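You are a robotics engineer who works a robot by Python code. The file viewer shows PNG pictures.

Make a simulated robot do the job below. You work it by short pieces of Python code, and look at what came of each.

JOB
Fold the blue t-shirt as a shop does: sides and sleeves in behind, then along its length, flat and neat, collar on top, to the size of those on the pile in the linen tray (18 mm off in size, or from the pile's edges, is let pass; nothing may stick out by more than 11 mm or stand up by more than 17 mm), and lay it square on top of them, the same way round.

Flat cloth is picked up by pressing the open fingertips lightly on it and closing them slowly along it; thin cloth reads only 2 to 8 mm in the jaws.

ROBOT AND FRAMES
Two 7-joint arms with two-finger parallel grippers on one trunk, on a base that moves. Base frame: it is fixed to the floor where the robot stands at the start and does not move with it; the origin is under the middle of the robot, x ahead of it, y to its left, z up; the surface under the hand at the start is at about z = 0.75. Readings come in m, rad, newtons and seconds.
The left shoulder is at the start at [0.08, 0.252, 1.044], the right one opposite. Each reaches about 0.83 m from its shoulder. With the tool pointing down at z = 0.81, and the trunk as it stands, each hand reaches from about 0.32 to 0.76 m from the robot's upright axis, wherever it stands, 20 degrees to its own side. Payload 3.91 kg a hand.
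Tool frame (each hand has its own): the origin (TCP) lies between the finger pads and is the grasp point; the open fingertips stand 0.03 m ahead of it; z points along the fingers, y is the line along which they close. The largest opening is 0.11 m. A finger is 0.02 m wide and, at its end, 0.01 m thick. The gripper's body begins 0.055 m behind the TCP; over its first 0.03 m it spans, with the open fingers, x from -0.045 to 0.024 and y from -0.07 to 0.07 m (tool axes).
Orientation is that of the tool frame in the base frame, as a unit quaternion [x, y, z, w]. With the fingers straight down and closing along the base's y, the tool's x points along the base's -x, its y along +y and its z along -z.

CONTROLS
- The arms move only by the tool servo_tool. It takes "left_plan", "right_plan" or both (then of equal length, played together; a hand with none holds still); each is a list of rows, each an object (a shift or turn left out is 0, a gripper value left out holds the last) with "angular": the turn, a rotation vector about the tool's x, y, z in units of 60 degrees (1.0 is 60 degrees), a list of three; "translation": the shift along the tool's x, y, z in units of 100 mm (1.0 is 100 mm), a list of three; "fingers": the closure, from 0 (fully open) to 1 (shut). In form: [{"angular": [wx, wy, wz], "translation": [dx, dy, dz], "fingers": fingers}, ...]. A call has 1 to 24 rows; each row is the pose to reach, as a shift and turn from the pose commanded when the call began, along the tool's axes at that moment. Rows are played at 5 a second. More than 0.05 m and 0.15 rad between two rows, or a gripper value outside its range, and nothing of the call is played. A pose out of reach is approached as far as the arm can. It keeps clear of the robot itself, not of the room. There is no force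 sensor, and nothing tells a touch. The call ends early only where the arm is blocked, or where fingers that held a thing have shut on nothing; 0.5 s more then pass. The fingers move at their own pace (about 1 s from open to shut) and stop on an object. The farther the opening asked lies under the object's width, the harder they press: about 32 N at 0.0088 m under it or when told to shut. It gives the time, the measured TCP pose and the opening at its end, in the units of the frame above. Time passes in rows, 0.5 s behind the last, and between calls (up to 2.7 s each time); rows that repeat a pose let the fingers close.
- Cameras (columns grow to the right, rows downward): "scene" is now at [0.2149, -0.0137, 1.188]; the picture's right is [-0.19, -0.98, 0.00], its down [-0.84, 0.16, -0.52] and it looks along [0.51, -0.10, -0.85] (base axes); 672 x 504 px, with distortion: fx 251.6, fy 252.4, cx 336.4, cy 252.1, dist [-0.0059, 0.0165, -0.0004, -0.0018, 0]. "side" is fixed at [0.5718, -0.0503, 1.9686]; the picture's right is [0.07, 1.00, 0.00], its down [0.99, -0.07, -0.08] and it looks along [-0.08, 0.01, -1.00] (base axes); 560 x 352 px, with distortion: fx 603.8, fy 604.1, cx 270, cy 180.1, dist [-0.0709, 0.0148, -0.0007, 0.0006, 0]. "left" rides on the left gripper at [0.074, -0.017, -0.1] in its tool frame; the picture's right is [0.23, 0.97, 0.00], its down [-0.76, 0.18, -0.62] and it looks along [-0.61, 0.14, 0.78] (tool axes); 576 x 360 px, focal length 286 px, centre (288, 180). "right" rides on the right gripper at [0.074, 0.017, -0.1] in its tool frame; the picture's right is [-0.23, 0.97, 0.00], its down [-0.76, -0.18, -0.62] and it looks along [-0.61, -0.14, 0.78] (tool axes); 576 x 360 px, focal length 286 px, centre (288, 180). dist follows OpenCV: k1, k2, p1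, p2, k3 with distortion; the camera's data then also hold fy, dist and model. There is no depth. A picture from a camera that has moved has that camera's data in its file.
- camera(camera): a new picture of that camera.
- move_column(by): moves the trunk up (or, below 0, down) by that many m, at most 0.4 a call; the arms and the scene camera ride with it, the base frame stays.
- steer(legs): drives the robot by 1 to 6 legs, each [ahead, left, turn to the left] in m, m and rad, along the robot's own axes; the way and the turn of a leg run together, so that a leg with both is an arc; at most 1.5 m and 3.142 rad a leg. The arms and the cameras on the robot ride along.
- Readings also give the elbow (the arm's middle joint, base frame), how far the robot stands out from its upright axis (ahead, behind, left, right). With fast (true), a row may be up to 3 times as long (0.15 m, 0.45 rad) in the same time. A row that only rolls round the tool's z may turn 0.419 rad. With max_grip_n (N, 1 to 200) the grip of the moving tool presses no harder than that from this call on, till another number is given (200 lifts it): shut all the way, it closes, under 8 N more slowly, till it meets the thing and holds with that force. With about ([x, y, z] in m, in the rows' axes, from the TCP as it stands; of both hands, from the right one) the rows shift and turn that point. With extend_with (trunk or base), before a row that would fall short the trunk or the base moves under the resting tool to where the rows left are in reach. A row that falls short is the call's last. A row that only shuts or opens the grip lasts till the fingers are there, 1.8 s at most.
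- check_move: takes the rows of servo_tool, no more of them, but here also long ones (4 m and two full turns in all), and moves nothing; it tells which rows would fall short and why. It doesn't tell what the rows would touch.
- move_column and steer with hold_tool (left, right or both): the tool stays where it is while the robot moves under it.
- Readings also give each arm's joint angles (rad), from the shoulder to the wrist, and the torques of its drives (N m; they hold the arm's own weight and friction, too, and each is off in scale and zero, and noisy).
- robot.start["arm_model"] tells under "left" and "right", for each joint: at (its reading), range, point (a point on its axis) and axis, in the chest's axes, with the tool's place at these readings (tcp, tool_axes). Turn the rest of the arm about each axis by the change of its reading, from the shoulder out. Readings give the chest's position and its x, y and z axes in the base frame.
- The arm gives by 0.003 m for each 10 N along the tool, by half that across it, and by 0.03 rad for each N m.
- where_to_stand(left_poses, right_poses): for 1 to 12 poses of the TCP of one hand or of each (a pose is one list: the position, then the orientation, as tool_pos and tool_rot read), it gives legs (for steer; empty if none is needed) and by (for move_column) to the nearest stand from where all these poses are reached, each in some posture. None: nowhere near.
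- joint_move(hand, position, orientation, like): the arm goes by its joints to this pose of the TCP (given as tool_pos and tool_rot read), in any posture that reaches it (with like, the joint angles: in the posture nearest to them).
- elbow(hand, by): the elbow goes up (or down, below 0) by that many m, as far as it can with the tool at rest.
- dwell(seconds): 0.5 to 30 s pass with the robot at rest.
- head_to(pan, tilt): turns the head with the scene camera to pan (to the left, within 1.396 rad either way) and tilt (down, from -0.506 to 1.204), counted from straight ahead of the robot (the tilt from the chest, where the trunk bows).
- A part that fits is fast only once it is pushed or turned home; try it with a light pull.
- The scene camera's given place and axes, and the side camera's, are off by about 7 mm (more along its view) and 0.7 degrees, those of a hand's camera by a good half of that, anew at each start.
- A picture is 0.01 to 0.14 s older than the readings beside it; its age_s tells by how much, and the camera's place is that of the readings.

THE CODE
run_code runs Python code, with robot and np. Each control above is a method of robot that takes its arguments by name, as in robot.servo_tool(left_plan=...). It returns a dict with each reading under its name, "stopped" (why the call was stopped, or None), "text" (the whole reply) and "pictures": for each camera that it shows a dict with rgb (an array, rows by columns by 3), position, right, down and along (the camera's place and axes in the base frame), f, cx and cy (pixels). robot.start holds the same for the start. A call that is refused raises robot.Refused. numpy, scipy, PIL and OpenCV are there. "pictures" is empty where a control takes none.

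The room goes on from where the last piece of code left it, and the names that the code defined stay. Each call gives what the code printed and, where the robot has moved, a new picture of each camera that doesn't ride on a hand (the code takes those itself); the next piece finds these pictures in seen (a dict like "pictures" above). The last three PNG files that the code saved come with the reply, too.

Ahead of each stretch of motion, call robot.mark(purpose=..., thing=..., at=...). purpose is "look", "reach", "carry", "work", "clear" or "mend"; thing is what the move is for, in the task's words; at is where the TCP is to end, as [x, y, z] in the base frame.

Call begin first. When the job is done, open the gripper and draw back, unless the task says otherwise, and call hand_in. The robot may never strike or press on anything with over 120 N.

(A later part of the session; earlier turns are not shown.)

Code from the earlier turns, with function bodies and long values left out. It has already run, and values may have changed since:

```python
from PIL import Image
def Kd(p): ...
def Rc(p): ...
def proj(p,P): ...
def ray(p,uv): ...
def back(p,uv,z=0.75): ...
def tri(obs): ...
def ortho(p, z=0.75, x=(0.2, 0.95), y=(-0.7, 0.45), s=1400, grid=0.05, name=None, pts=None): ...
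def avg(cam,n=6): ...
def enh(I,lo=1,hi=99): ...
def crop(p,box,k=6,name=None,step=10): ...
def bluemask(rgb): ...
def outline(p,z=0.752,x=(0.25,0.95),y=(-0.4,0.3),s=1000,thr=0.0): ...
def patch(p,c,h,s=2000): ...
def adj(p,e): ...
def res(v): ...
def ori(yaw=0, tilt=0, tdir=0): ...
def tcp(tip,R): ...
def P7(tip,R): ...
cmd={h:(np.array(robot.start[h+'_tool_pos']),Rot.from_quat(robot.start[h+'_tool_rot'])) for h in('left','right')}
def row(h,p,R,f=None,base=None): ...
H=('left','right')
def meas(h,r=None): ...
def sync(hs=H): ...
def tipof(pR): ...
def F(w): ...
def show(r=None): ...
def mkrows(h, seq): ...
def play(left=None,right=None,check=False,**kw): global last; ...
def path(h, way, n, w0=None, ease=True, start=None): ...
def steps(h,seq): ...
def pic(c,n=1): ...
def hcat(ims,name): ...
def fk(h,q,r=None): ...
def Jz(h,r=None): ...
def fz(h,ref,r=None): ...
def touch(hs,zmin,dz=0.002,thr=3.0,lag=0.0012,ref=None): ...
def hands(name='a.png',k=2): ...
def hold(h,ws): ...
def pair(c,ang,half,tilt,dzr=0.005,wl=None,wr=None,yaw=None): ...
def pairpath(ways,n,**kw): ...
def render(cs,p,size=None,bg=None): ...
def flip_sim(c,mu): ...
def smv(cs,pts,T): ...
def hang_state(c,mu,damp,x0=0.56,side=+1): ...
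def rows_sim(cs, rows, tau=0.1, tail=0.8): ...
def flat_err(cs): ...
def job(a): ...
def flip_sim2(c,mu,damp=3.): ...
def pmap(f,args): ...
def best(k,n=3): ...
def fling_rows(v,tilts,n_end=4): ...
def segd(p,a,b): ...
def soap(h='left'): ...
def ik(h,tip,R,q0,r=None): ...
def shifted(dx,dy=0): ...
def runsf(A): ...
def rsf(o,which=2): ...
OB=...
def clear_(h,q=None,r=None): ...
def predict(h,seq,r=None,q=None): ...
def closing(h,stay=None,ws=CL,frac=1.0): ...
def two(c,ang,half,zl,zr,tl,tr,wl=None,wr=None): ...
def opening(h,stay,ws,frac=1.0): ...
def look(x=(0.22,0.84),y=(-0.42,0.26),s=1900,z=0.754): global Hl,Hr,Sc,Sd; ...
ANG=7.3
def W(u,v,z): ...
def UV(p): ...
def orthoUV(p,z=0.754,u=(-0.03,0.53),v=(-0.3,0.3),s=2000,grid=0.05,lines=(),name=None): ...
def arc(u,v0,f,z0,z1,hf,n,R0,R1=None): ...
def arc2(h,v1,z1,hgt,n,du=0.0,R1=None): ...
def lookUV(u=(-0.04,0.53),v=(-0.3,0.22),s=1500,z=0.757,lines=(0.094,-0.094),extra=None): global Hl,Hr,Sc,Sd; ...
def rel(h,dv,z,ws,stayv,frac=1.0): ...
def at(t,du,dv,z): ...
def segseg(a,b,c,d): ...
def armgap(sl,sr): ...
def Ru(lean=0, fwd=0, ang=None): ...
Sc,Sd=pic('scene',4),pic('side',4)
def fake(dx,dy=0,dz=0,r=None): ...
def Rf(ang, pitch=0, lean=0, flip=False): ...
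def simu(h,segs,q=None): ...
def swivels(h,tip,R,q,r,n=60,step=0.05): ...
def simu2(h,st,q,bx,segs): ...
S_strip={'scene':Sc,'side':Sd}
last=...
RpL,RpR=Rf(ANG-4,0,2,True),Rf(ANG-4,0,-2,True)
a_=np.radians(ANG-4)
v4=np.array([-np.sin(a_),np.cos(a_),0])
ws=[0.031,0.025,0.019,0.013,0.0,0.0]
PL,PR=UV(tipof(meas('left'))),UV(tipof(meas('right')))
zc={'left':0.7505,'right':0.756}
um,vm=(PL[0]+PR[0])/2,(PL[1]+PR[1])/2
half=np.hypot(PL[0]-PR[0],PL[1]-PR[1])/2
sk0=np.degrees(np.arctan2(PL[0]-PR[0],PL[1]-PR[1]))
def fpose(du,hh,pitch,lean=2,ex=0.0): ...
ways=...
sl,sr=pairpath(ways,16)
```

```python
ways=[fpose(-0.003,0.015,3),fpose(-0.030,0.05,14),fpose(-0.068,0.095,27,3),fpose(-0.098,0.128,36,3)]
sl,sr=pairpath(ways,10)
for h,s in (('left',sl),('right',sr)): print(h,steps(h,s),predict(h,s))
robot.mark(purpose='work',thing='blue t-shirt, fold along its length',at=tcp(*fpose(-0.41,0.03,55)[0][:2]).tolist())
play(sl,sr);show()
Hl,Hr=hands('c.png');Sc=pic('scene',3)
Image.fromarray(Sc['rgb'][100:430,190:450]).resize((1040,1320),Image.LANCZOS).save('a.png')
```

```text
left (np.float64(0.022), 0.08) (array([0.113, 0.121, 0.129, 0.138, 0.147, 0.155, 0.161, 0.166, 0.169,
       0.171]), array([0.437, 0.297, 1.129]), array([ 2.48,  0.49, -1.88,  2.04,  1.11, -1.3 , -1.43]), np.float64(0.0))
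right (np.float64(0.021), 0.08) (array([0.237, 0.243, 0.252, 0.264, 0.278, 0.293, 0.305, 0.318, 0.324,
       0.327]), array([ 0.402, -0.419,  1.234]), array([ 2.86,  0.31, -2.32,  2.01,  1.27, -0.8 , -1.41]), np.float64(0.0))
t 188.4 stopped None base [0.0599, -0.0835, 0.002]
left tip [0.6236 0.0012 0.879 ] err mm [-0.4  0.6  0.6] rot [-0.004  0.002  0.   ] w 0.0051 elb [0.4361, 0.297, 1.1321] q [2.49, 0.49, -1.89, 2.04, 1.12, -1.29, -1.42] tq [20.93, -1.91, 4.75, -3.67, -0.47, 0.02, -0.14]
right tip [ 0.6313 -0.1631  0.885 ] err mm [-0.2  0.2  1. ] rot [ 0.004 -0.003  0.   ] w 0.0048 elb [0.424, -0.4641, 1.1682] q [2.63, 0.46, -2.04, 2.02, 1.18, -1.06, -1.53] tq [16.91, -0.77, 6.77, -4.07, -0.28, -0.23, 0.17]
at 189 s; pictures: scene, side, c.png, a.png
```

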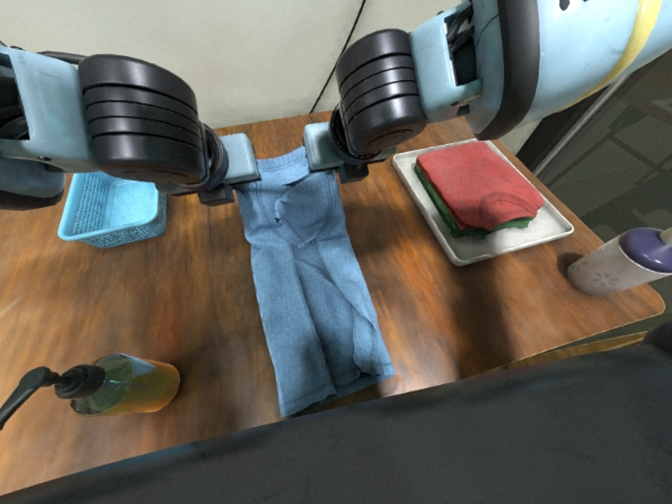

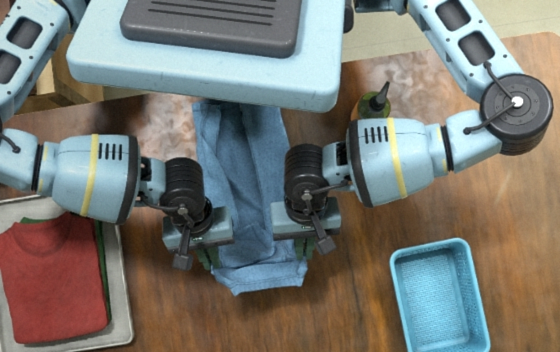

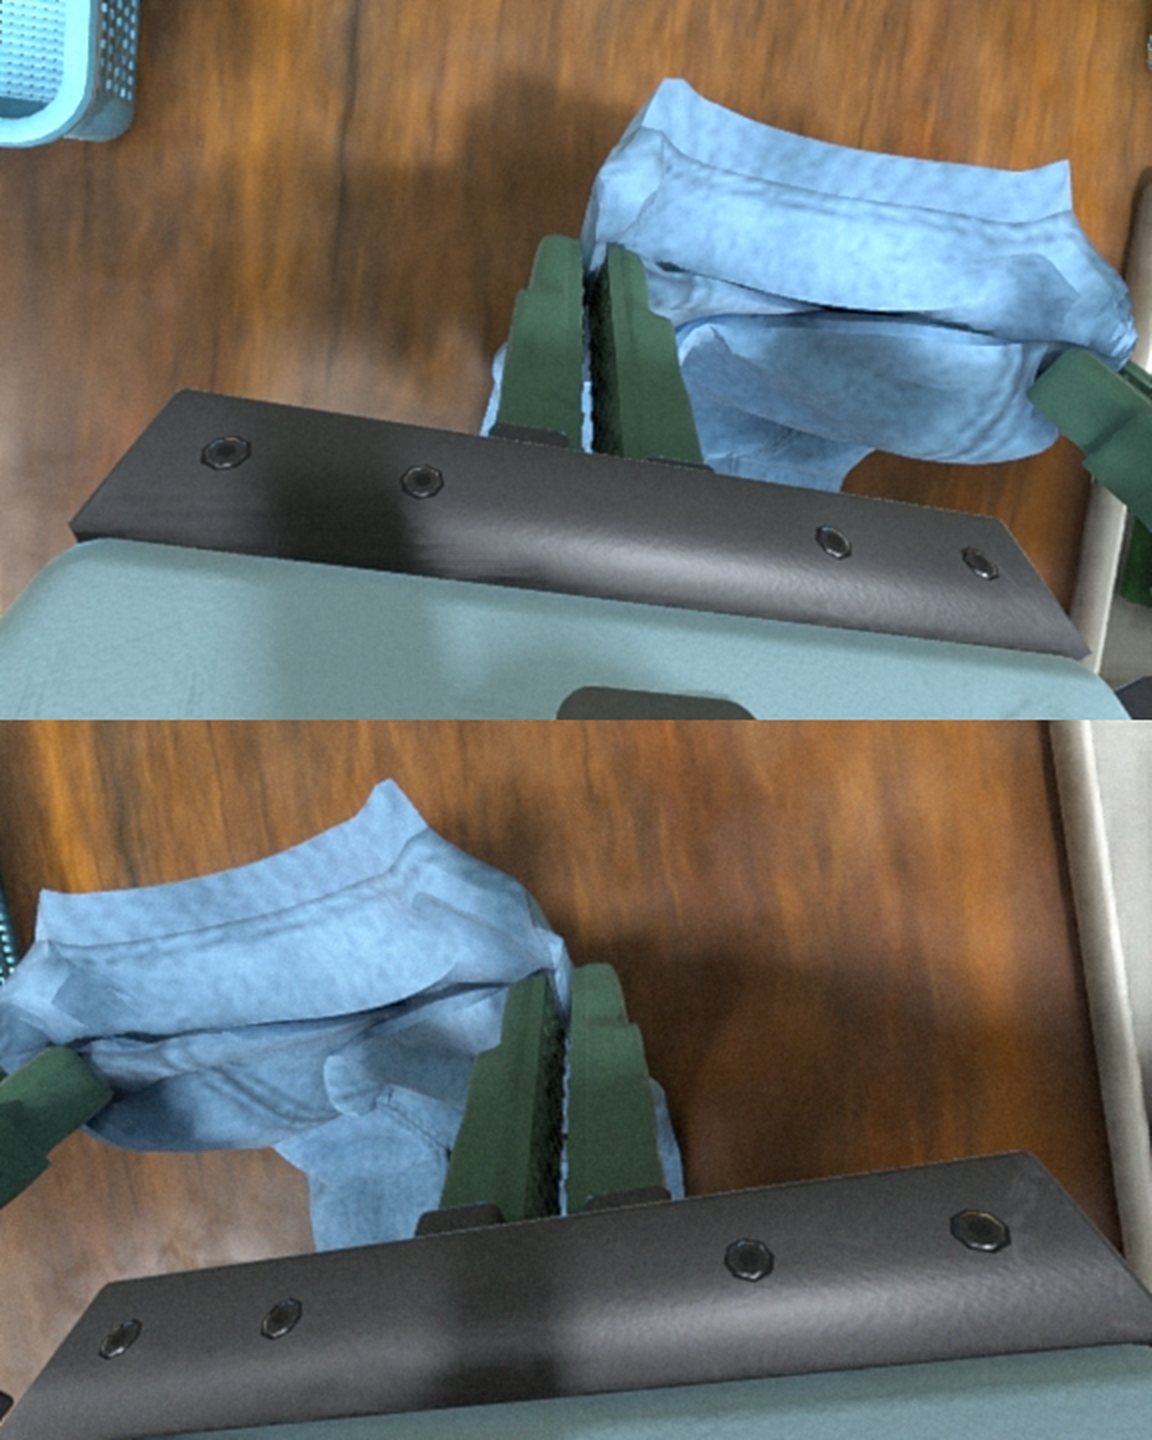

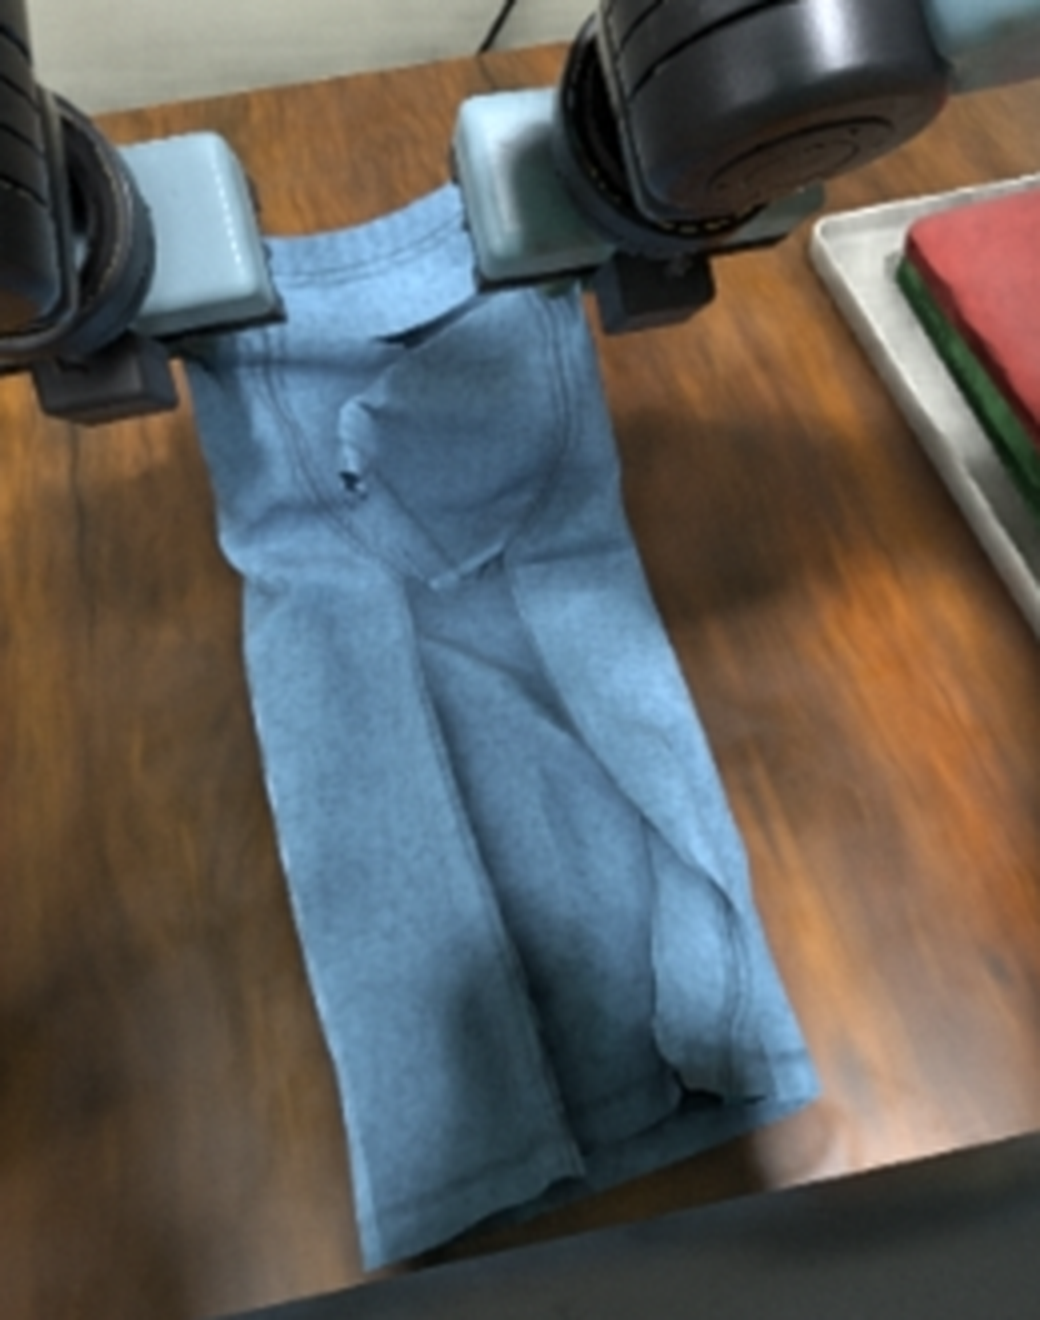

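```python
def fpose2(du,hh,pitch,lean=3): return fpose(du,hh,pitch,lean)
for dx in (-0.22,-0.24):
  for i,h in enumerate(H):
    st=(tipof(cmd[h]),cmd[h][1])
    simu2(h,st,np.array(last[h+'_joint angles']),0,[(st,dx),(fpose2(-0.2,0.185,50)[i][:2],dx),(fpose2(-0.33,0.11,60)[i][:2],dx),(fpose2(-0.41,0.03,60)[i][:2],dx)])
```

```text
left q [ 2.31  0.17 -1.84  0.97  1.34 -1.03 -2.16] elb [0.25 0.19 1.08] wr [0.49 0.   1.06] d 0.594 clr 0.152 e 0.0 dq 0.08
  left q [ 2.51  0.38 -1.91  1.72  0.97 -1.19 -1.53] elb [0.23 0.26 1.14] wr [ 0.35 -0.01  1.08] d 0.464 clr 0.153 e 0.0002 dq 0.05
  left q [ 2.41  0.32 -2.04  2.21  0.57 -1.6  -0.99] elb [0.24 0.24 1.11] wr [ 0.2  -0.03  0.97] d 0.342 clr 0.165 e 0.0002 dq 0.04
  left q [ 2.2   0.15 -2.16  2.3   0.43 -1.87 -0.75] elb [0.26 0.19 1.04] wr [ 0.11 -0.04  0.89] d 0.317 clr 0.126 e 0.0002 dq 0.02
  right q [ 2.36  0.15 -1.94  0.91  1.55 -0.91 -2.37] elb [ 0.25 -0.36  1.09] wr [ 0.5  -0.18  1.06] d 0.601 clr 0.27 e 0.0 dq 0.09
  right q [ 2.61  0.43 -2.05  1.7   1.04 -0.9  -1.68] elb [ 0.21 -0.45  1.16] wr [ 0.37 -0.2   1.08] d 0.467 clr 0.32 e 0.0001 dq 0.05
  right q [ 2.47  0.55 -2.13  2.26  0.4  -1.26 -1.17] elb [ 0.21 -0.49  1.12] wr [ 0.22 -0.22  0.98] d 0.327 clr 0.282 e 0.0 dq 0.04
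  right q [ 2.26  0.5  -2.26  2.41  0.11 -1.51 -1.01] elb [ 0.23 -0.48  1.05] wr [ 0.14 -0.23  0.9 ] d 0.286 clr 0.24 e 0.0002 dq 0.02
  left q [ 2.28  0.1  -1.82  0.8   1.38 -1.01 -2.27] elb [0.24 0.17 1.07] wr [0.49 0.   1.06] d 0.613 clr 0.151 e 0.0 dq 0.11
  left q [ 2.5   0.36 -1.92  1.63  0.98 -1.14 -1.58] elb [0.21 0.26 1.14] wr [ 0.35 -0.01  1.08] d 0.483 clr 0.152 e 0.0002 dq 0.05
  left q [ 2.4   0.33 -2.04  2.15  0.57 -1.55 -1.03] elb [0.22 0.25 1.11] wr [ 0.2  -0.03  0.97] d 0.358 clr 0.172 e 0.0002 dq 0.04
  left q [ 2.21  0.18 -2.16  2.26  0.42 -1.81 -0.79] elb [0.24 0.2  1.04] wr [ 0.11 -0.04  0.89] d 0.329 clr 0.141 e 0.0002 dq 0.02
  right q [ 2.31  0.07 -1.91  0.71  1.6  -0.92 -2.51] elb [ 0.23 -0.33  1.08] wr [ 0.5  -0.18  1.06] d 0.621 clr 0.271 e 0.0 dq 0.12
  right q [ 2.59  0.4  -2.05  1.61  1.08 -0.87 -1.74] elb [ 0.2  -0.44  1.16] wr [ 0.37 -0.2   1.08] d 0.486 clr 0.331 e 0.0002 dq 0.06
  right q [ 2.47  0.55 -2.13  2.2   0.41 -1.21 -1.2 ] elb [ 0.19 -0.49  1.11] wr [ 0.22 -0.22  0.98] d 0.346 clr 0.293 e 0.0 dq 0.04
  right q [ 2.26  0.52 -2.24  2.35  0.12 -1.44 -1.04] elb [ 0.2  -0.48  1.05] wr [ 0.14 -0.23  0.9 ] d 0.302 clr 0.253 e 0.0002 dq 0.02
at 189 s; pictures: none, as the robot has not moved
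```

```python
cm0=dict(cmd)
last=robot.steer(legs=[[-0.23,-0.008,0]],hold_tool='both');print(last['stopped']);show();sync()
Hl,Hr=hands('c.png');Sc=pic('scene',3)
Image.fromarray(Sc['rgb'][40:300,200:440]).resize((1200,1300),Image.LANCZOS).save('a.png')
```

```text
None
t 193.9 stopped None base [-0.1688, -0.0964, -0.001]
left tip [6.236e-01 4.000e-04 8.788e-01] err mm [-0.5 -0.2  0.3] rot [ 0.002 -0.001 -0.002] w 0.0051 elb [0.2448, 0.1829, 1.078] q [2.29, 0.17, -1.82, 0.92, 1.34, -1.02, -2.21] tq [29.09, 0.11, 3.65, -2.94, -0.48, 0.38, -0.12]
right tip [ 0.6309 -0.1641  0.8839] err mm [-0.7 -0.6 -0.1] rot [-0.003 -0.005  0.   ] w 0.0048 elb [0.243, -0.3519, 1.085] q [2.32, 0.1, -1.9, 0.81, 1.54, -0.92, -2.43] tq [24.65, 0.0, 4.9, -3.72, -0.21, 0.41, 0.18]
at 194 s; pictures: scene, side, c.png, a.png
```

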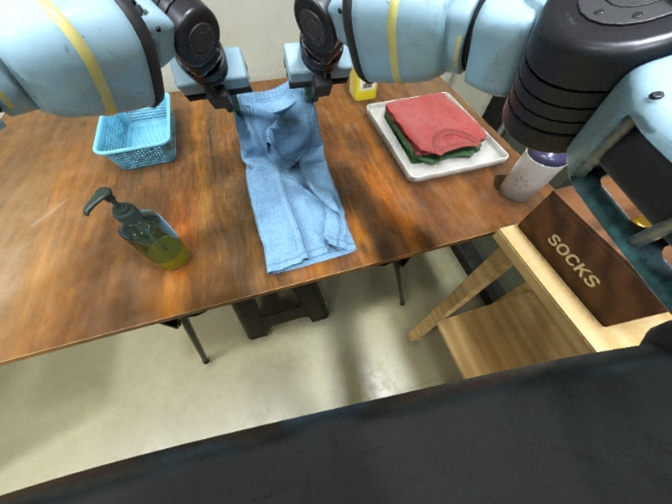

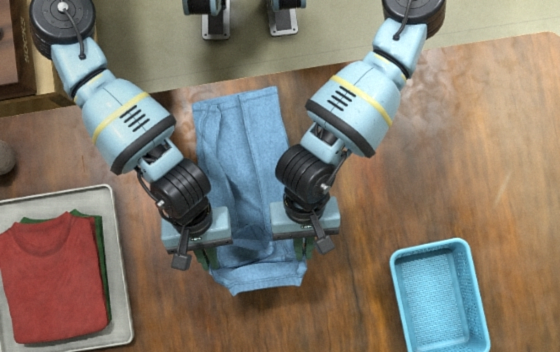

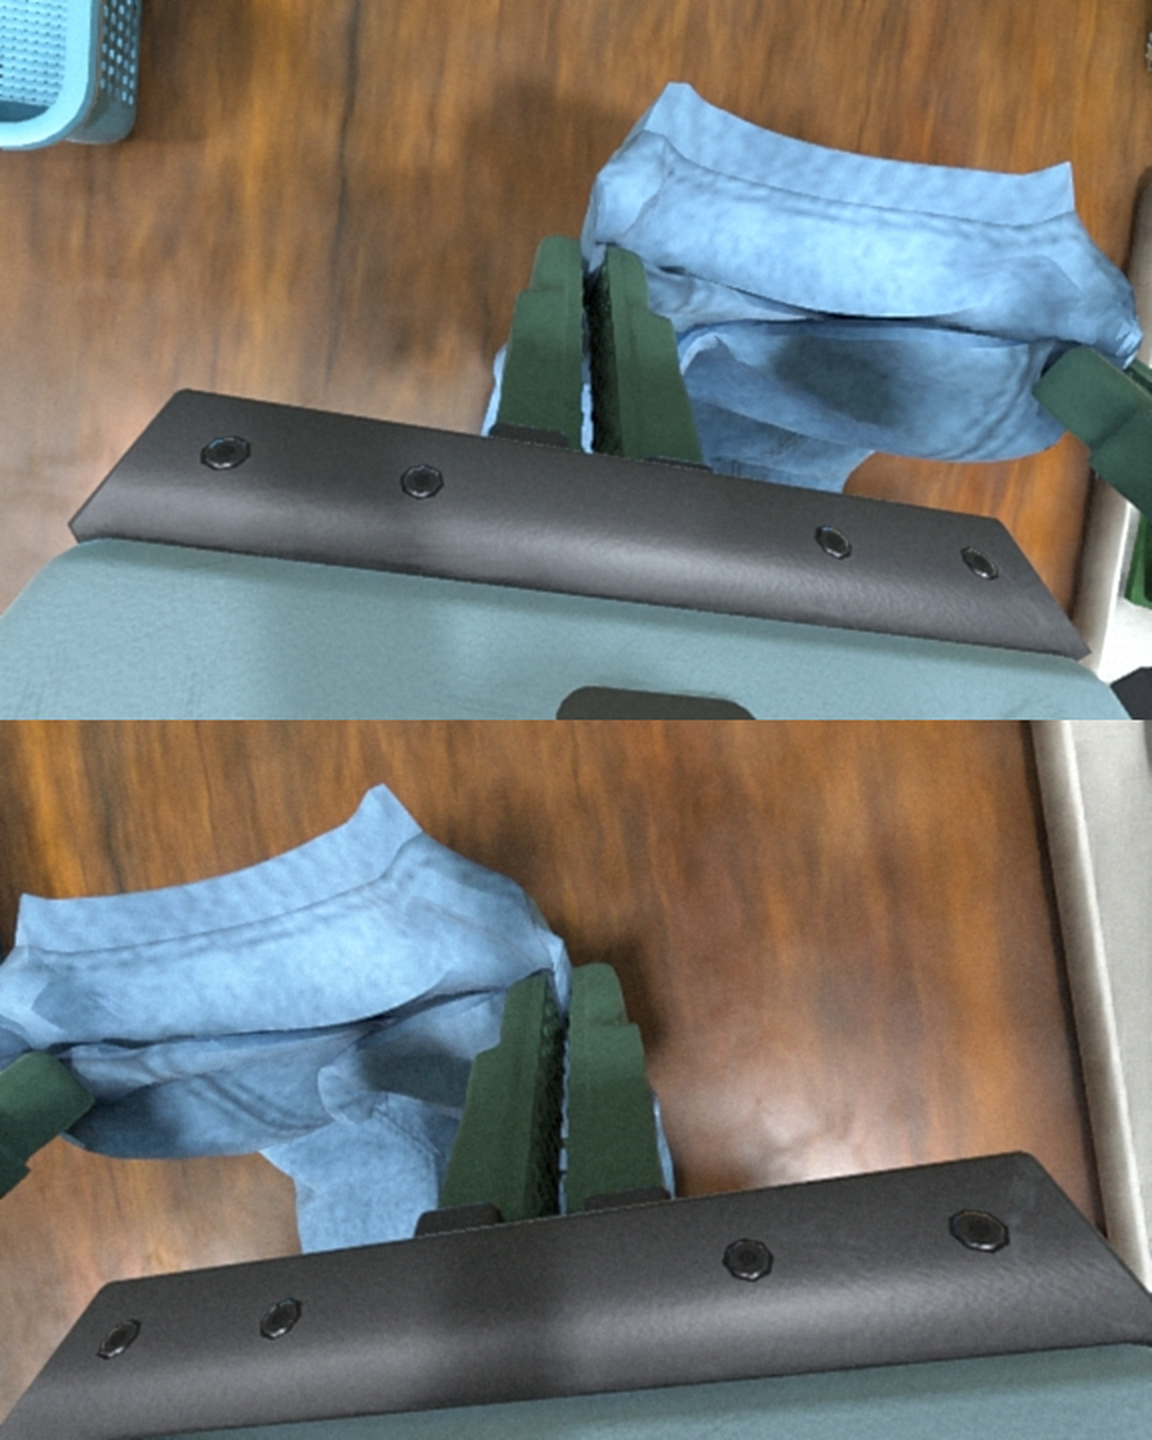

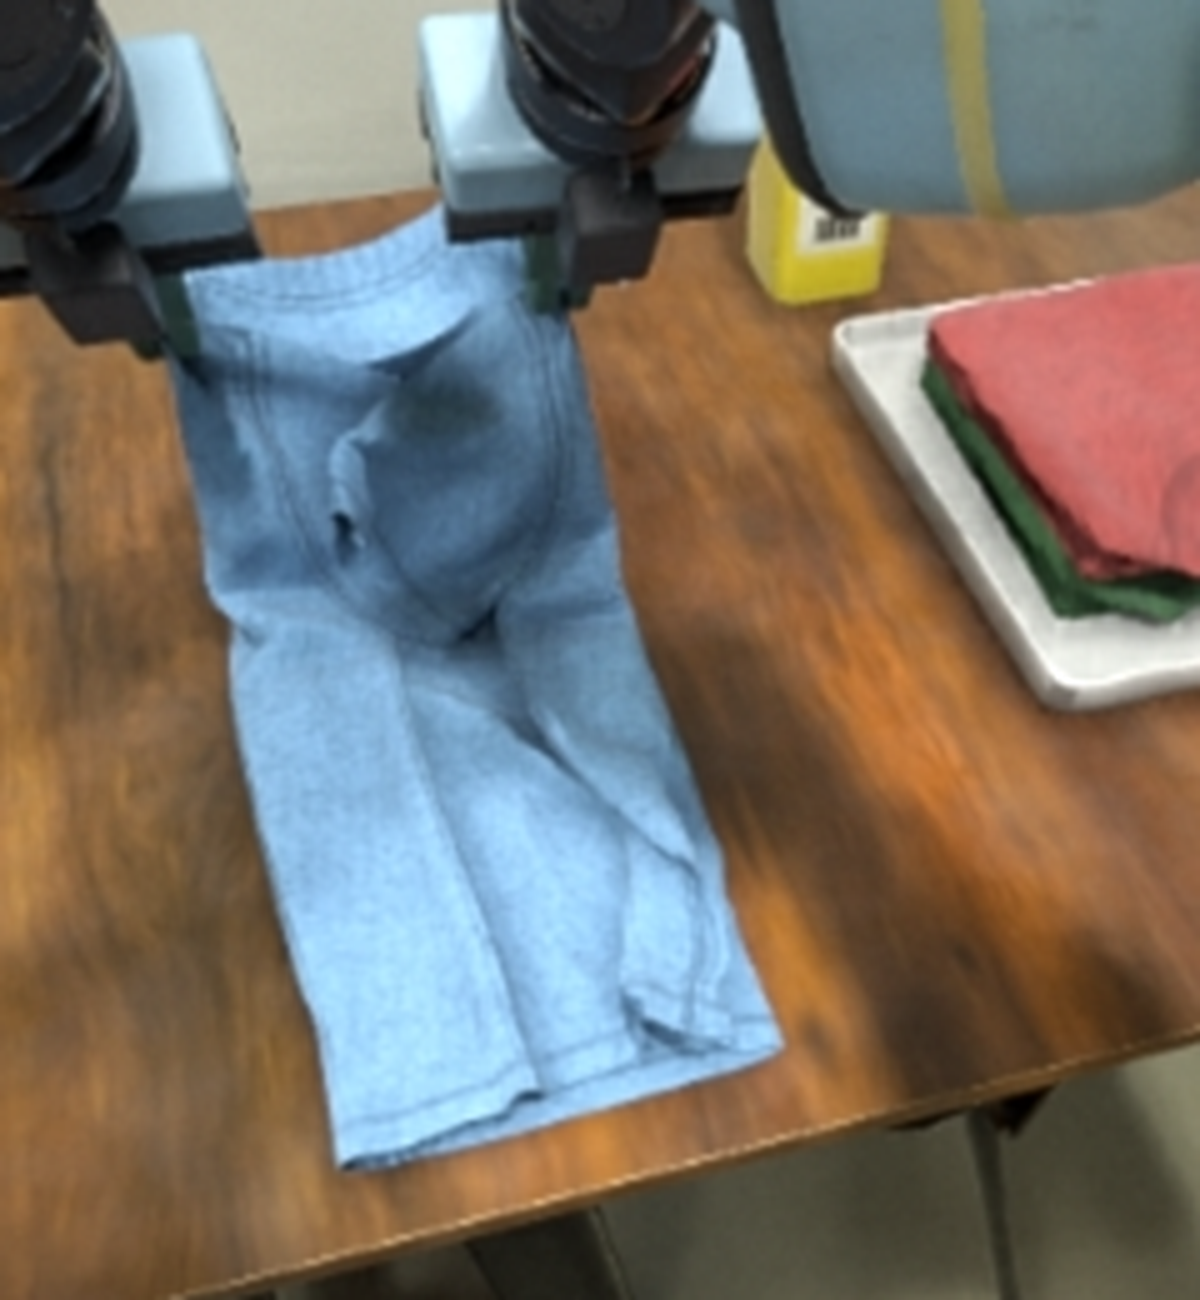

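```python
ways=[fpose(-0.155,0.172,45,3),fpose(-0.205,0.186,52,3),fpose(-0.255,0.178,58,3),fpose(-0.30,0.148,62,3),fpose(-0.345,0.103,64,3),fpose(-0.392,0.052,64,3)]
sl,sr=pairpath(ways,12)
for h,s in (('left',sl),('right',sr)): print(h,steps(h,s),predict(h,s))
r=play(sl,sr,check=True)
if 'every row is in reach' in r['text'] and max(steps('left',sl)[0],steps('right',sr)[0])<0.049:
    play(sl,sr);show()
    lookUV(u=(-0.06,0.33),v=(-0.17,0.17),s=2200,z=0.765)
    Image.fromarray(Sc['rgb'][100:360,170:440]).resize((1200,1155),Image.LANCZOS).save('b.png')
```

```text
left (np.float64(0.041), 0.081) (array([0.161, 0.172, 0.182, 0.189, 0.19 , 0.18 , 0.177, 0.176, 0.167,
       0.159, 0.15 , 0.143]), array([0.245, 0.2  , 1.052]), array([ 2.24,  0.21, -2.17,  2.29,  0.38, -1.84, -0.8 ]), np.float64(0.0001))
right (np.float64(0.04), 0.082) (array([0.325, 0.325, 0.328, 0.334, 0.335, 0.329, 0.314, 0.299, 0.284,
       0.273, 0.264, 0.257]), array([ 0.219, -0.476,  1.07 ]), array([ 2.32,  0.47, -2.27,  2.35,  0.12, -1.49, -0.99]), np.float64(0.0001))
every row is in reach
t 196.8 stopped None base [-0.1689, -0.0964, -0.001]
left tip [ 0.3207 -0.0257  0.8023] err mm [-1.2  0.2 -0.2] rot [ 0.001 -0.003 -0.001] w 0.0051 elb [0.244, 0.205, 1.0441] q [2.22, 0.22, -2.15, 2.28, 0.36, -1.86, -0.83] tq [18.97, -0.2, 3.56, 0.06, -0.63, -0.5, -0.17]
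right tip [ 0.3464 -0.1879  0.809 ] err mm [-1.   0.2  1. ] rot [ 0.001 -0.001  0.002] w 0.0048 elb [0.2151, -0.486, 1.0561] q [2.26, 0.5, -2.22, 2.35, 0.1, -1.5, -1.04] tq [14.91, -0.6, 4.87, -0.36, -0.74, -0.47, 0.09]
at 197 s; pictures: scene, side, a.png, c.png, b.png
```

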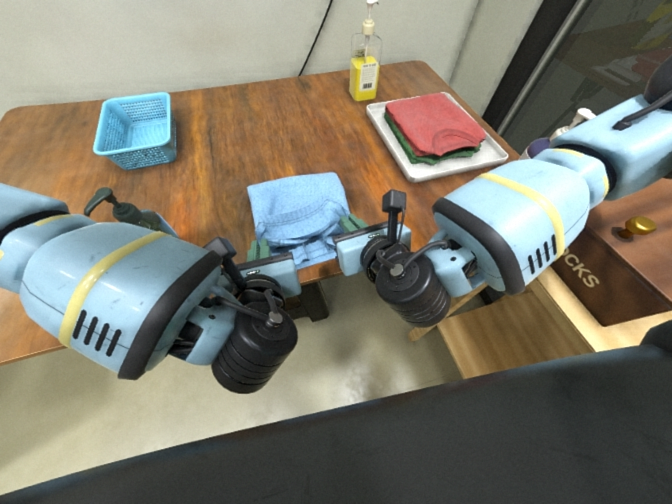

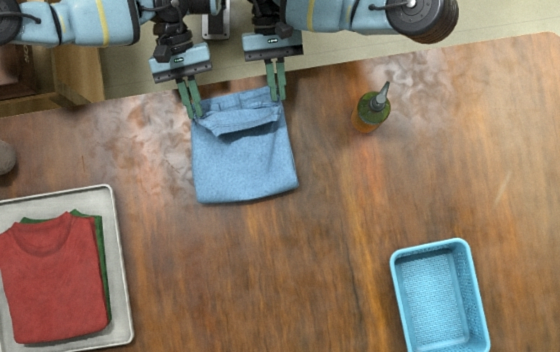

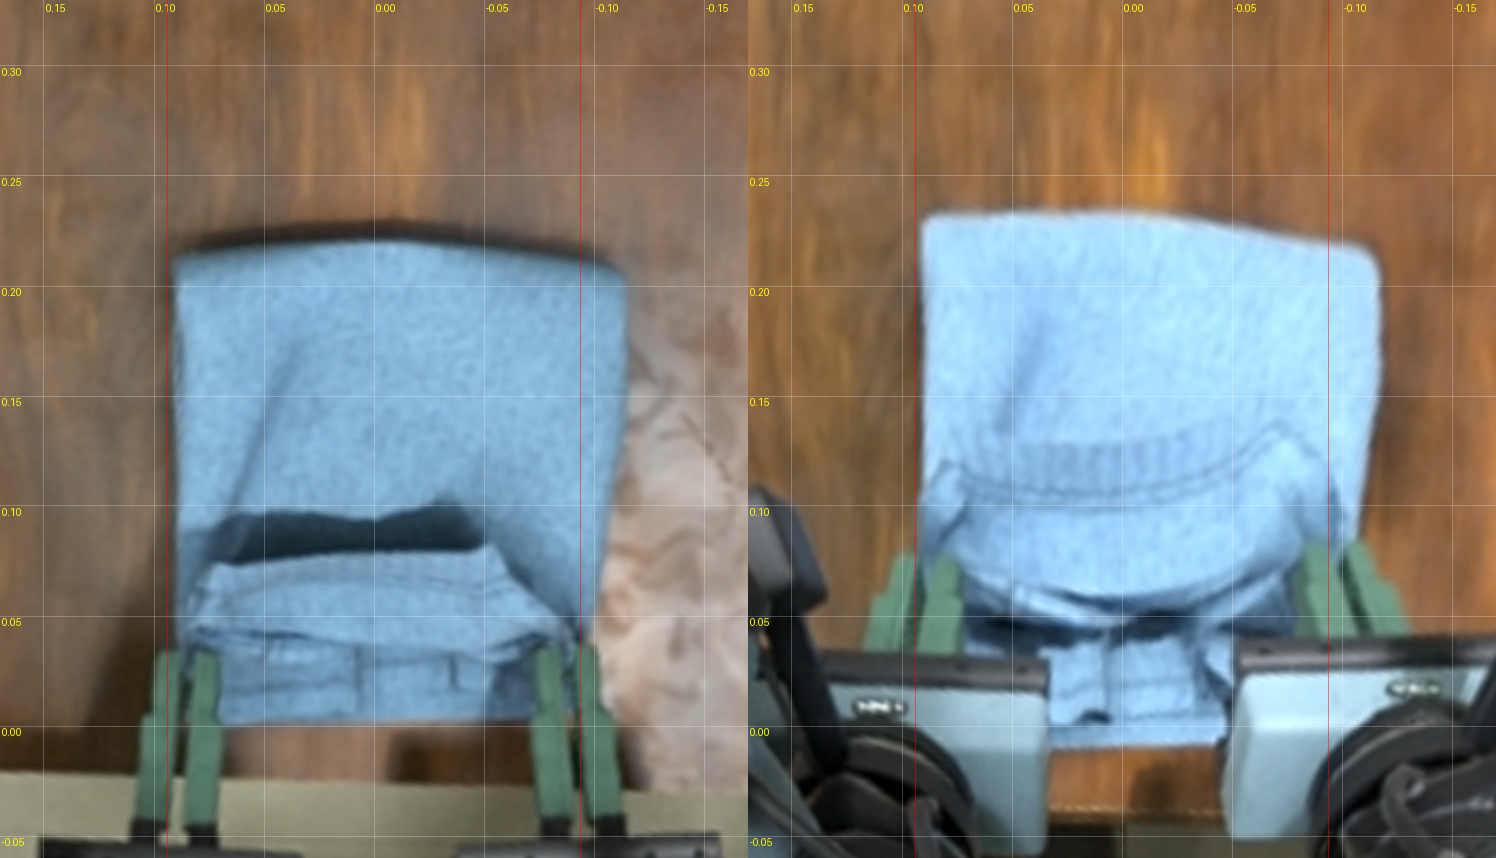

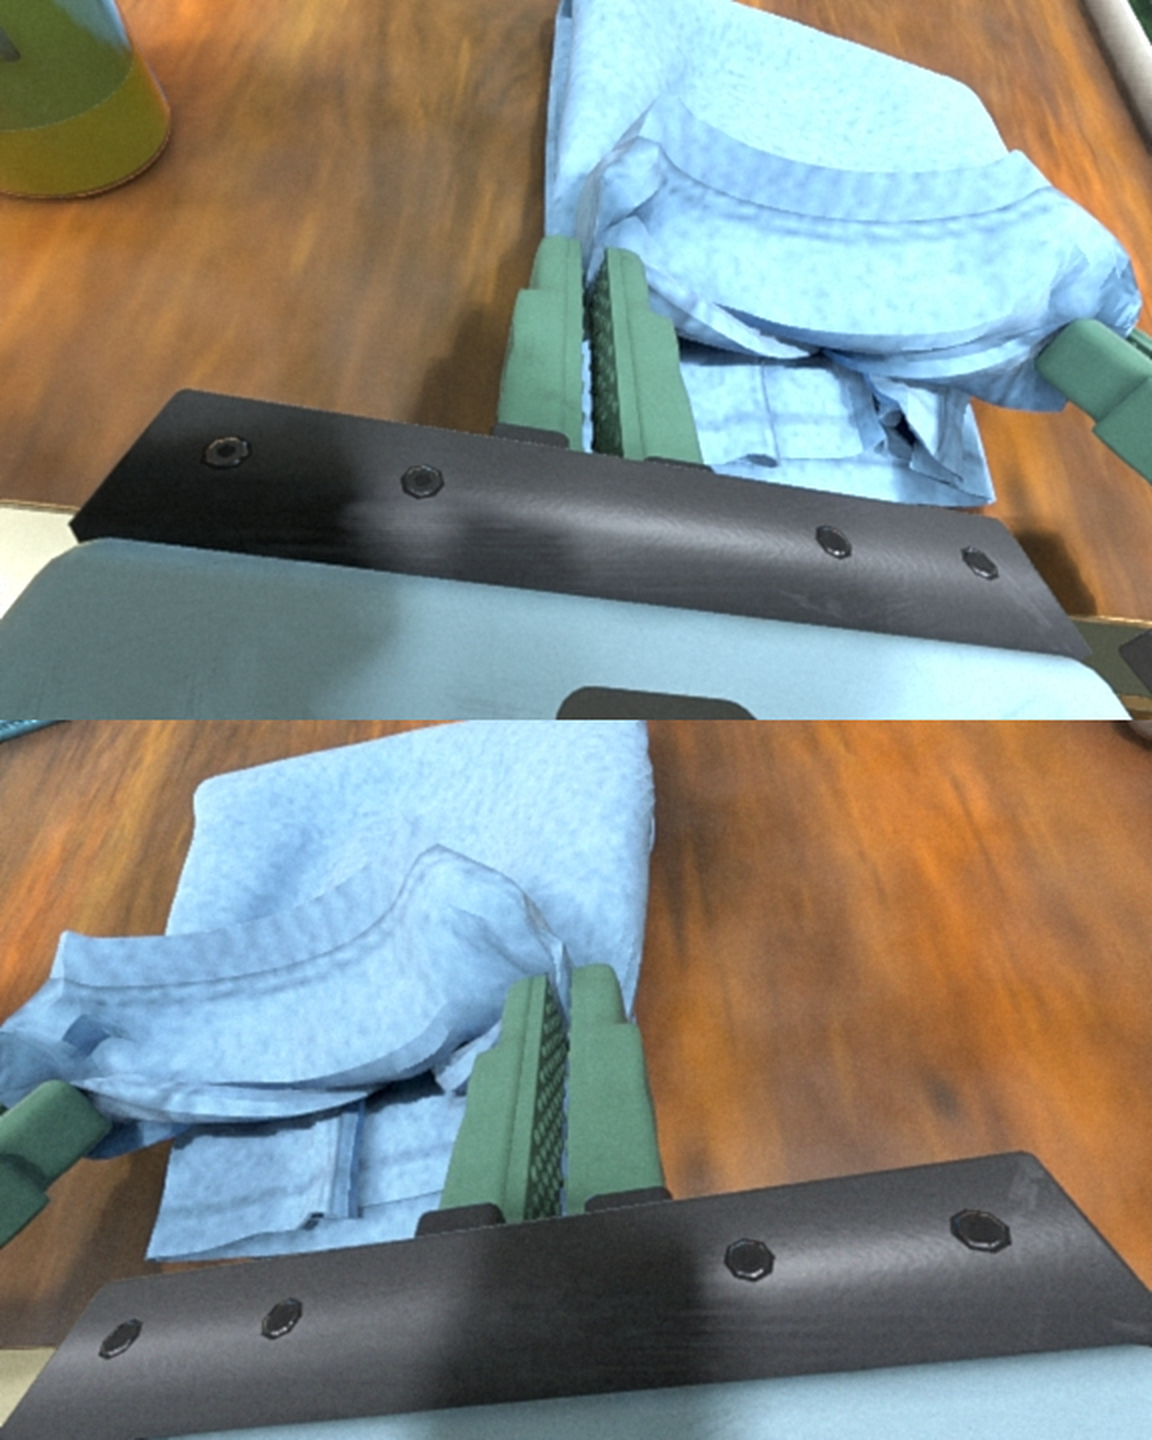

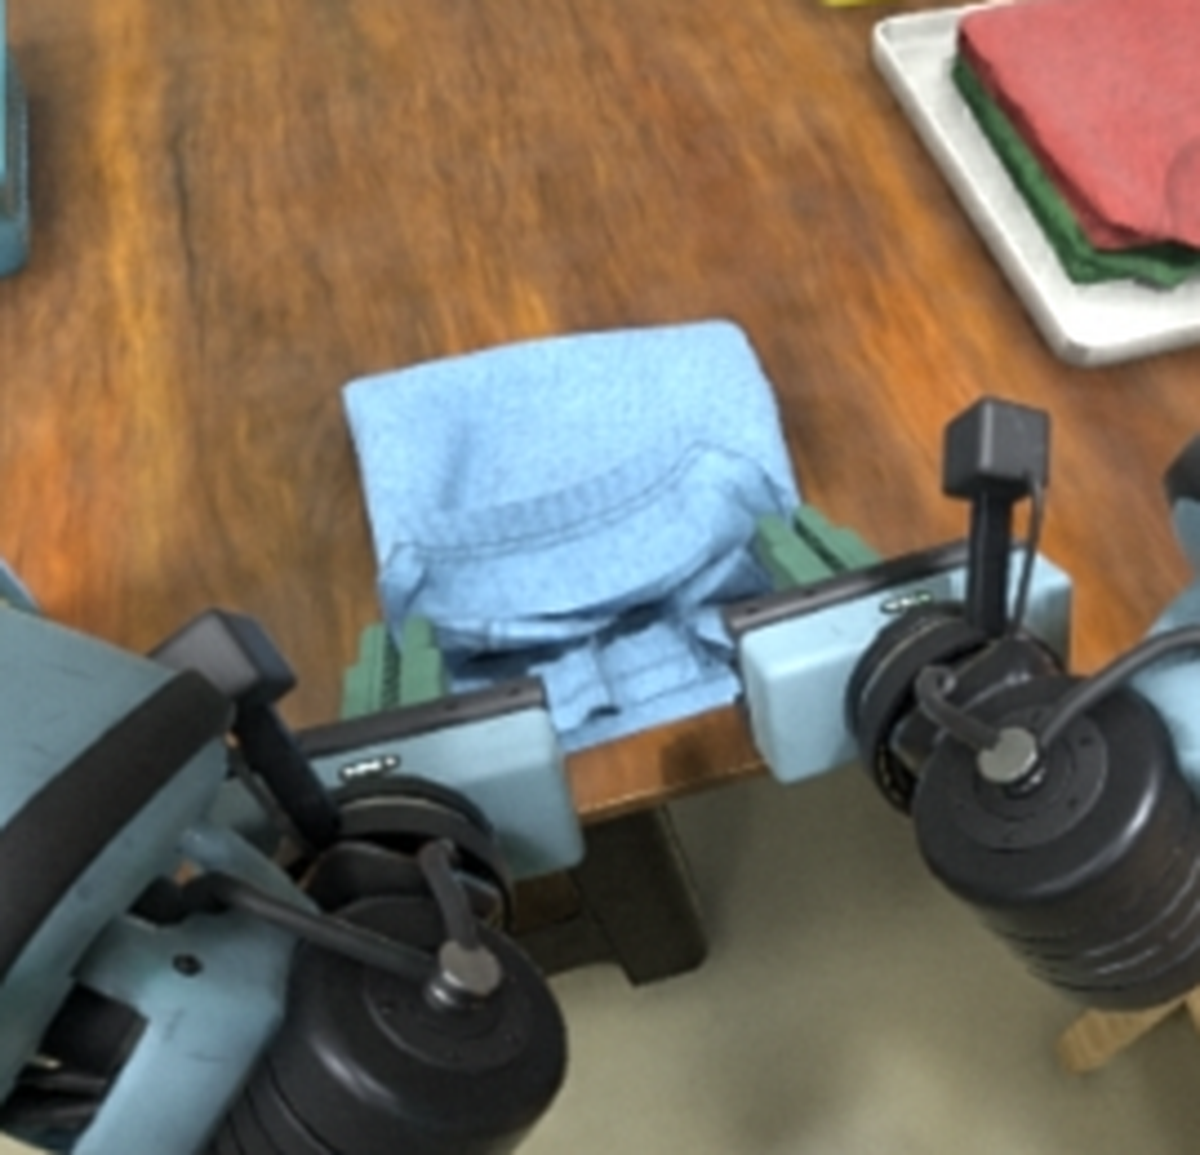

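```python
Sc_old=S_strip['scene']
a=Image.fromarray(Sc['rgb'][90:420,400:672]).resize((816,990),Image.LANCZOS)
b=Image.fromarray(Sd['rgb'][0:200,0:140]).resize((700,1000),Image.LANCZOS)
hcat([a,b],'a.png')
print(Sc['position'],Sd['position'])
```

```text
[ 0.05344176 -0.10957988  1.18072548] [ 0.57251812 -0.0510957   1.9723729 ]
at 197 s; pictures: a.png
```

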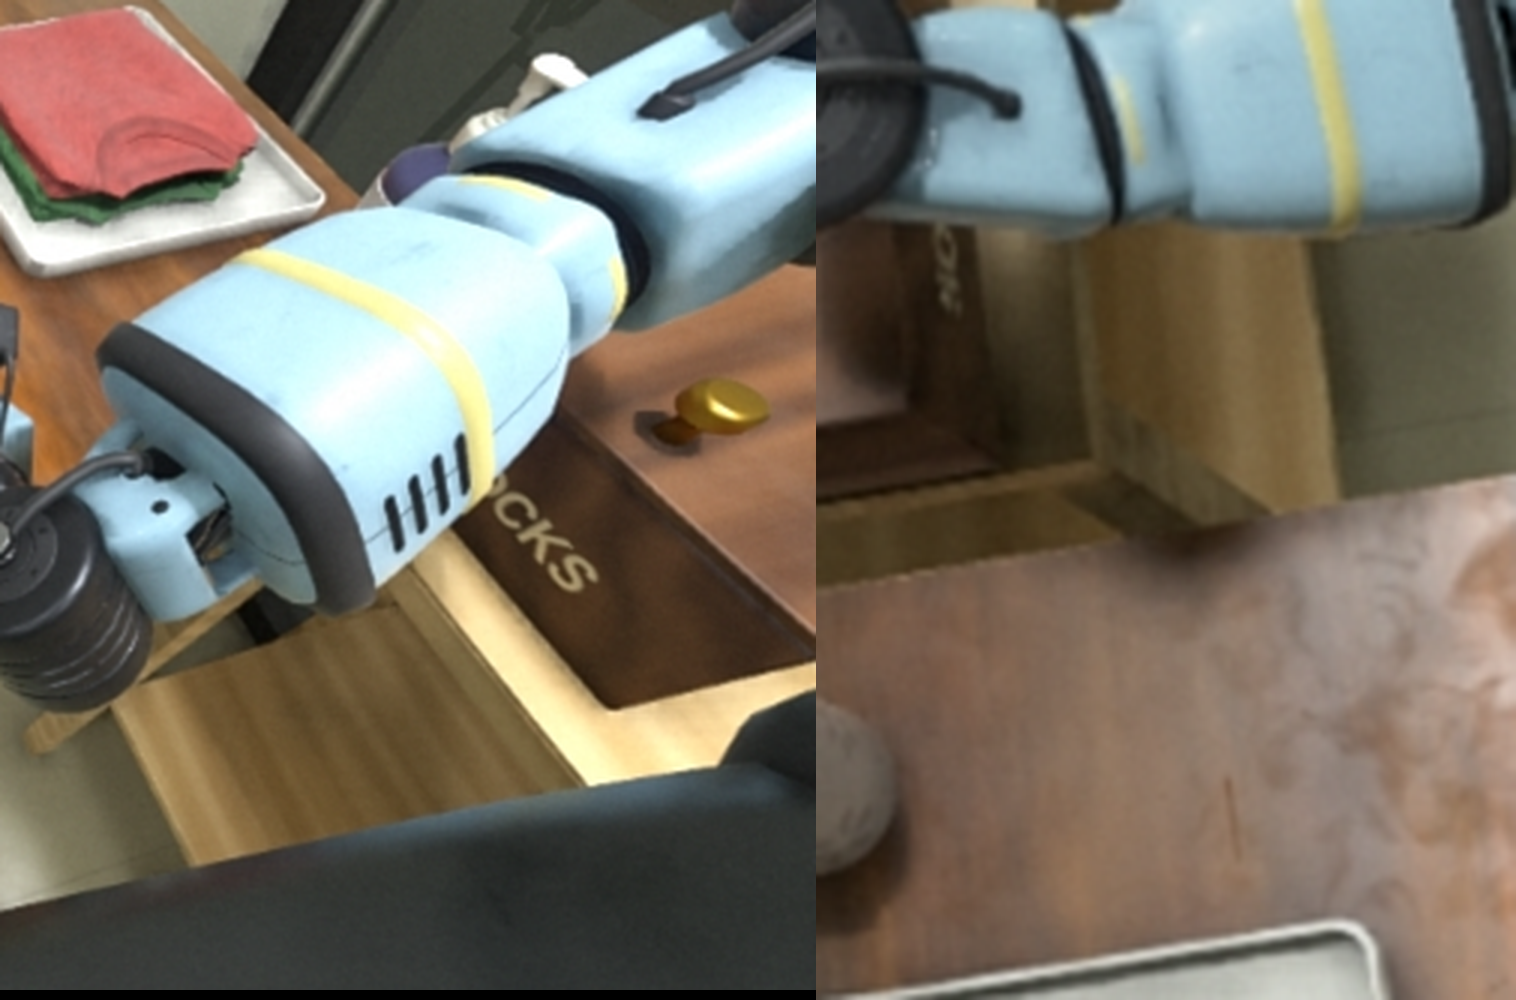

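```python
for nm,a,b in (('box top',(552,193),(18.4,82.4)),('box bottom',(519,226),(37,94)),('stool top corner',(493,234),(55,92))):
    X,e=tri([(Sc,np.array(a,float)),(Sd,np.array(b,float))]);print(nm,np.round(X,3),e)
print('knob',np.round(back(Sc,np.array([[640,223.]]),0.80),3),'box near bottom',np.round(back(Sc,np.array([[604,326.]]),0.63),3))
print('step',np.round(back(Sc,np.array([[437,321.],[464,378.]]),0.31),3),np.round(back(Sc,np.array([[411,339.]]),0.0),3))
for nm,a,b in (('collar tipR',(170+700/4.444,100+447/4.444),None),):pass
for dx in (-0.085,-0.13):
  for i,h in enumerate(H):
    st=(tipof(cmd[h]),cmd[h][1])
    simu2(h,st,np.array(last[h+'_joint angles']),0,[(st,dx),(fpose2(-0.40,0.05,90)[i][:2],dx),(fpose2(-0.41,0.05,110)[i][:2],dx)])
```

```text
box top [ 0.273 -0.506  0.884] [array([-0.4, -0. ]), array([-0.2, -0.1])]
box bottom [ 0.273 -0.507  0.795] [array([-1.7, -0.1]), array([-1.2, -0.8])]
stool top corner [ 0.272 -0.47   0.78 ] [array([2.3, 0.1]), array([1.7, 1. ])]
knob [[ 0.234 -0.726  0.8  ]] box near bottom [[ 0.088 -0.709  0.63 ]]
step [[ 0.227 -0.505  0.31 ]
 [ 0.044 -0.518  0.31 ]] [[ 0.234 -0.497  0.   ]]
  left q [ 2.26  0.27 -2.15  2.05  0.36 -1.57 -0.94] elb [0.16 0.22 1.06] wr [ 0.12 -0.04  0.9 ] d 0.383 clr 0.142 e 0.0001 dq 0.02
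  left q [ 2.14  0.11 -2.37  1.94 -0.04 -1.94 -0.78] elb [0.16 0.17 1.01] wr [ 0.09 -0.04  0.8 ] d 0.411 clr 0.184 e 0.0002 dq 0.03
  left q [ 1.79  0.22 -2.19  1.73 -0.71 -2.01 -1.1 ] elb [0.13 0.21 0.91] wr [ 0.1  -0.04  0.73] d 0.46 clr 0.177 e 0.02 dq 0.09
  right q [ 2.3   0.5  -2.19  2.09  0.15 -1.22 -1.1 ] elb [ 0.13 -0.49  1.07] wr [ 0.15 -0.22  0.9 ] d 0.374 clr 0.25 e 0.0001 dq 0.02
  right q [ 2.09  0.44 -2.3   2.   -0.45 -1.56 -0.93] elb [ 0.14 -0.47  1.  ] wr [ 0.12 -0.23  0.81] d 0.396 clr 0.294 e 0.0002 dq 0.04
  right q [ 1.95  0.34 -2.38  1.79 -0.78 -1.8  -0.85] elb [ 0.14 -0.44  0.95] wr [ 0.13 -0.23  0.73] d 0.447 clr 0.294 e 0.0002 dq 0.02
  left q [ 2.27  0.28 -2.15  1.91  0.37 -1.44 -1.  ] elb [0.11 0.22 1.06] wr [ 0.12 -0.04  0.9 ] d 0.419 clr 0.144 e 0.0002 dq 0.03
  left q [ 2.13  0.14 -2.34  1.82 -0.06 -1.79 -0.81] elb [0.12 0.18 1.01] wr [ 0.09 -0.04  0.8 ] d 0.441 clr 0.221 e 0.0002 dq 0.03
  left q [ 2.    0.04 -2.46  1.61 -0.32 -2.01 -0.78] elb [0.11 0.15 0.97] wr [ 0.1  -0.04  0.73] d 0.488 clr 0.219 e 0.0047 dq 0.03
  right q [ 2.3   0.47 -2.19  1.93  0.18 -1.08 -1.13] elb [ 0.09 -0.48  1.07] wr [ 0.15 -0.22  0.9 ] d 0.414 clr 0.251 e 0.0002 dq 0.03
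  right q [ 2.08  0.44 -2.25  1.86 -0.44 -1.42 -0.91] elb [ 0.09 -0.47  1.  ] wr [ 0.12 -0.23  0.81] d 0.431 clr 0.331 e 0.0002 dq 0.04
  right q [ 1.94  0.35 -2.31  1.65 -0.77 -1.66 -0.8 ] elb [ 0.09 -0.44  0.95] wr [ 0.13 -0.23  0.73] d 0.479 clr 0.331 e 0.0002 dq 0.02
at 197 s; pictures: none, as the robot has not moved
```

```python
OB['right']+= [(x,-0.506-0.09*(0.273-x),0.884) for x in np.arange(0.03,0.28,0.03)]+[(0.19,-0.58,0.92)]+[(x,-0.47-0.09*(0.273-x),0.79) for x in np.arange(0.0,0.28,0.03)]
print(clear_('right'))
last=robot.steer(legs=[[-0.09,0.04,0]],hold_tool='both');print(last['stopped']);show();sync()
print(clear_('left'),clear_('right'))
for pt in (85,95):
    sl,sr=pairpath([fpose(-0.403,0.036,pt,3)],8)
    for h,s in (('left',sl),('right',sr)): print(pt,h,steps(h,s),predict(h,s))
r=play(sl,sr,check=True)
```

```text
0.162
None
t 199.6 stopped None base [-0.2591, -0.0555, -0.003]
left tip [ 0.3191 -0.0255  0.8025] err mm [-2.8  0.3 -0. ] rot [ 0.002 -0.001  0.002] w 0.0051 elb [0.154, 0.2271, 1.0509] q [2.24, 0.17, -2.1, 1.96, 0.4, -1.59, -0.96] tq [21.23, -0.88, 4.04, -1.27, -0.94, -0.55, -0.06]
right tip [ 0.3449 -0.1881  0.8083] err mm [-2.5  0.1  0.3] rot [ 0.     0.    -0.001] w 0.0048 elb [0.104, -0.4789, 1.0719] q [2.33, 0.61, -2.24, 2.12, 0.1, -1.14, -1.1] tq [16.88, -1.8, 6.24, -1.12, -0.65, -0.5, 0.14]
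0.199 0.18
85 left (np.float64(0.005), 0.058) (array([0.198, 0.197, 0.196, 0.194, 0.192, 0.191, 0.189, 0.189]), array([0.153, 0.182, 1.008]), array([ 2.12,  0.02, -2.31,  1.86,  0.08, -1.86, -0.8 ]), np.float64(0.0))
85 right (np.float64(0.005), 0.058) (array([0.175, 0.167, 0.159, 0.15 , 0.141, 0.134, 0.129, 0.126]), array([ 0.109, -0.469,  1.004]), array([ 2.1 ,  0.57, -2.3 ,  2.04, -0.45, -1.43, -0.94]), np.float64(0.0))
95 left (np.float64(0.005), 0.085) (array([0.198, 0.196, 0.194, 0.192, 0.19 , 0.188, 0.187, 0.187]), array([0.15 , 0.164, 0.989]), array([ 2.07, -0.04, -2.4 ,  1.76, -0.04, -1.97, -0.76]), np.float64(0.0))
95 right (np.float64(0.005), 0.086) (array([0.173, 0.163, 0.151, 0.139, 0.129, 0.121, 0.116, 0.112]), array([ 0.111, -0.458,  0.979]), array([ 2.02,  0.54, -2.32,  1.95, -0.65, -1.54, -0.88]), np.float64(0.0))
every row is in reach
at 200 s; pictures: scene, side
```

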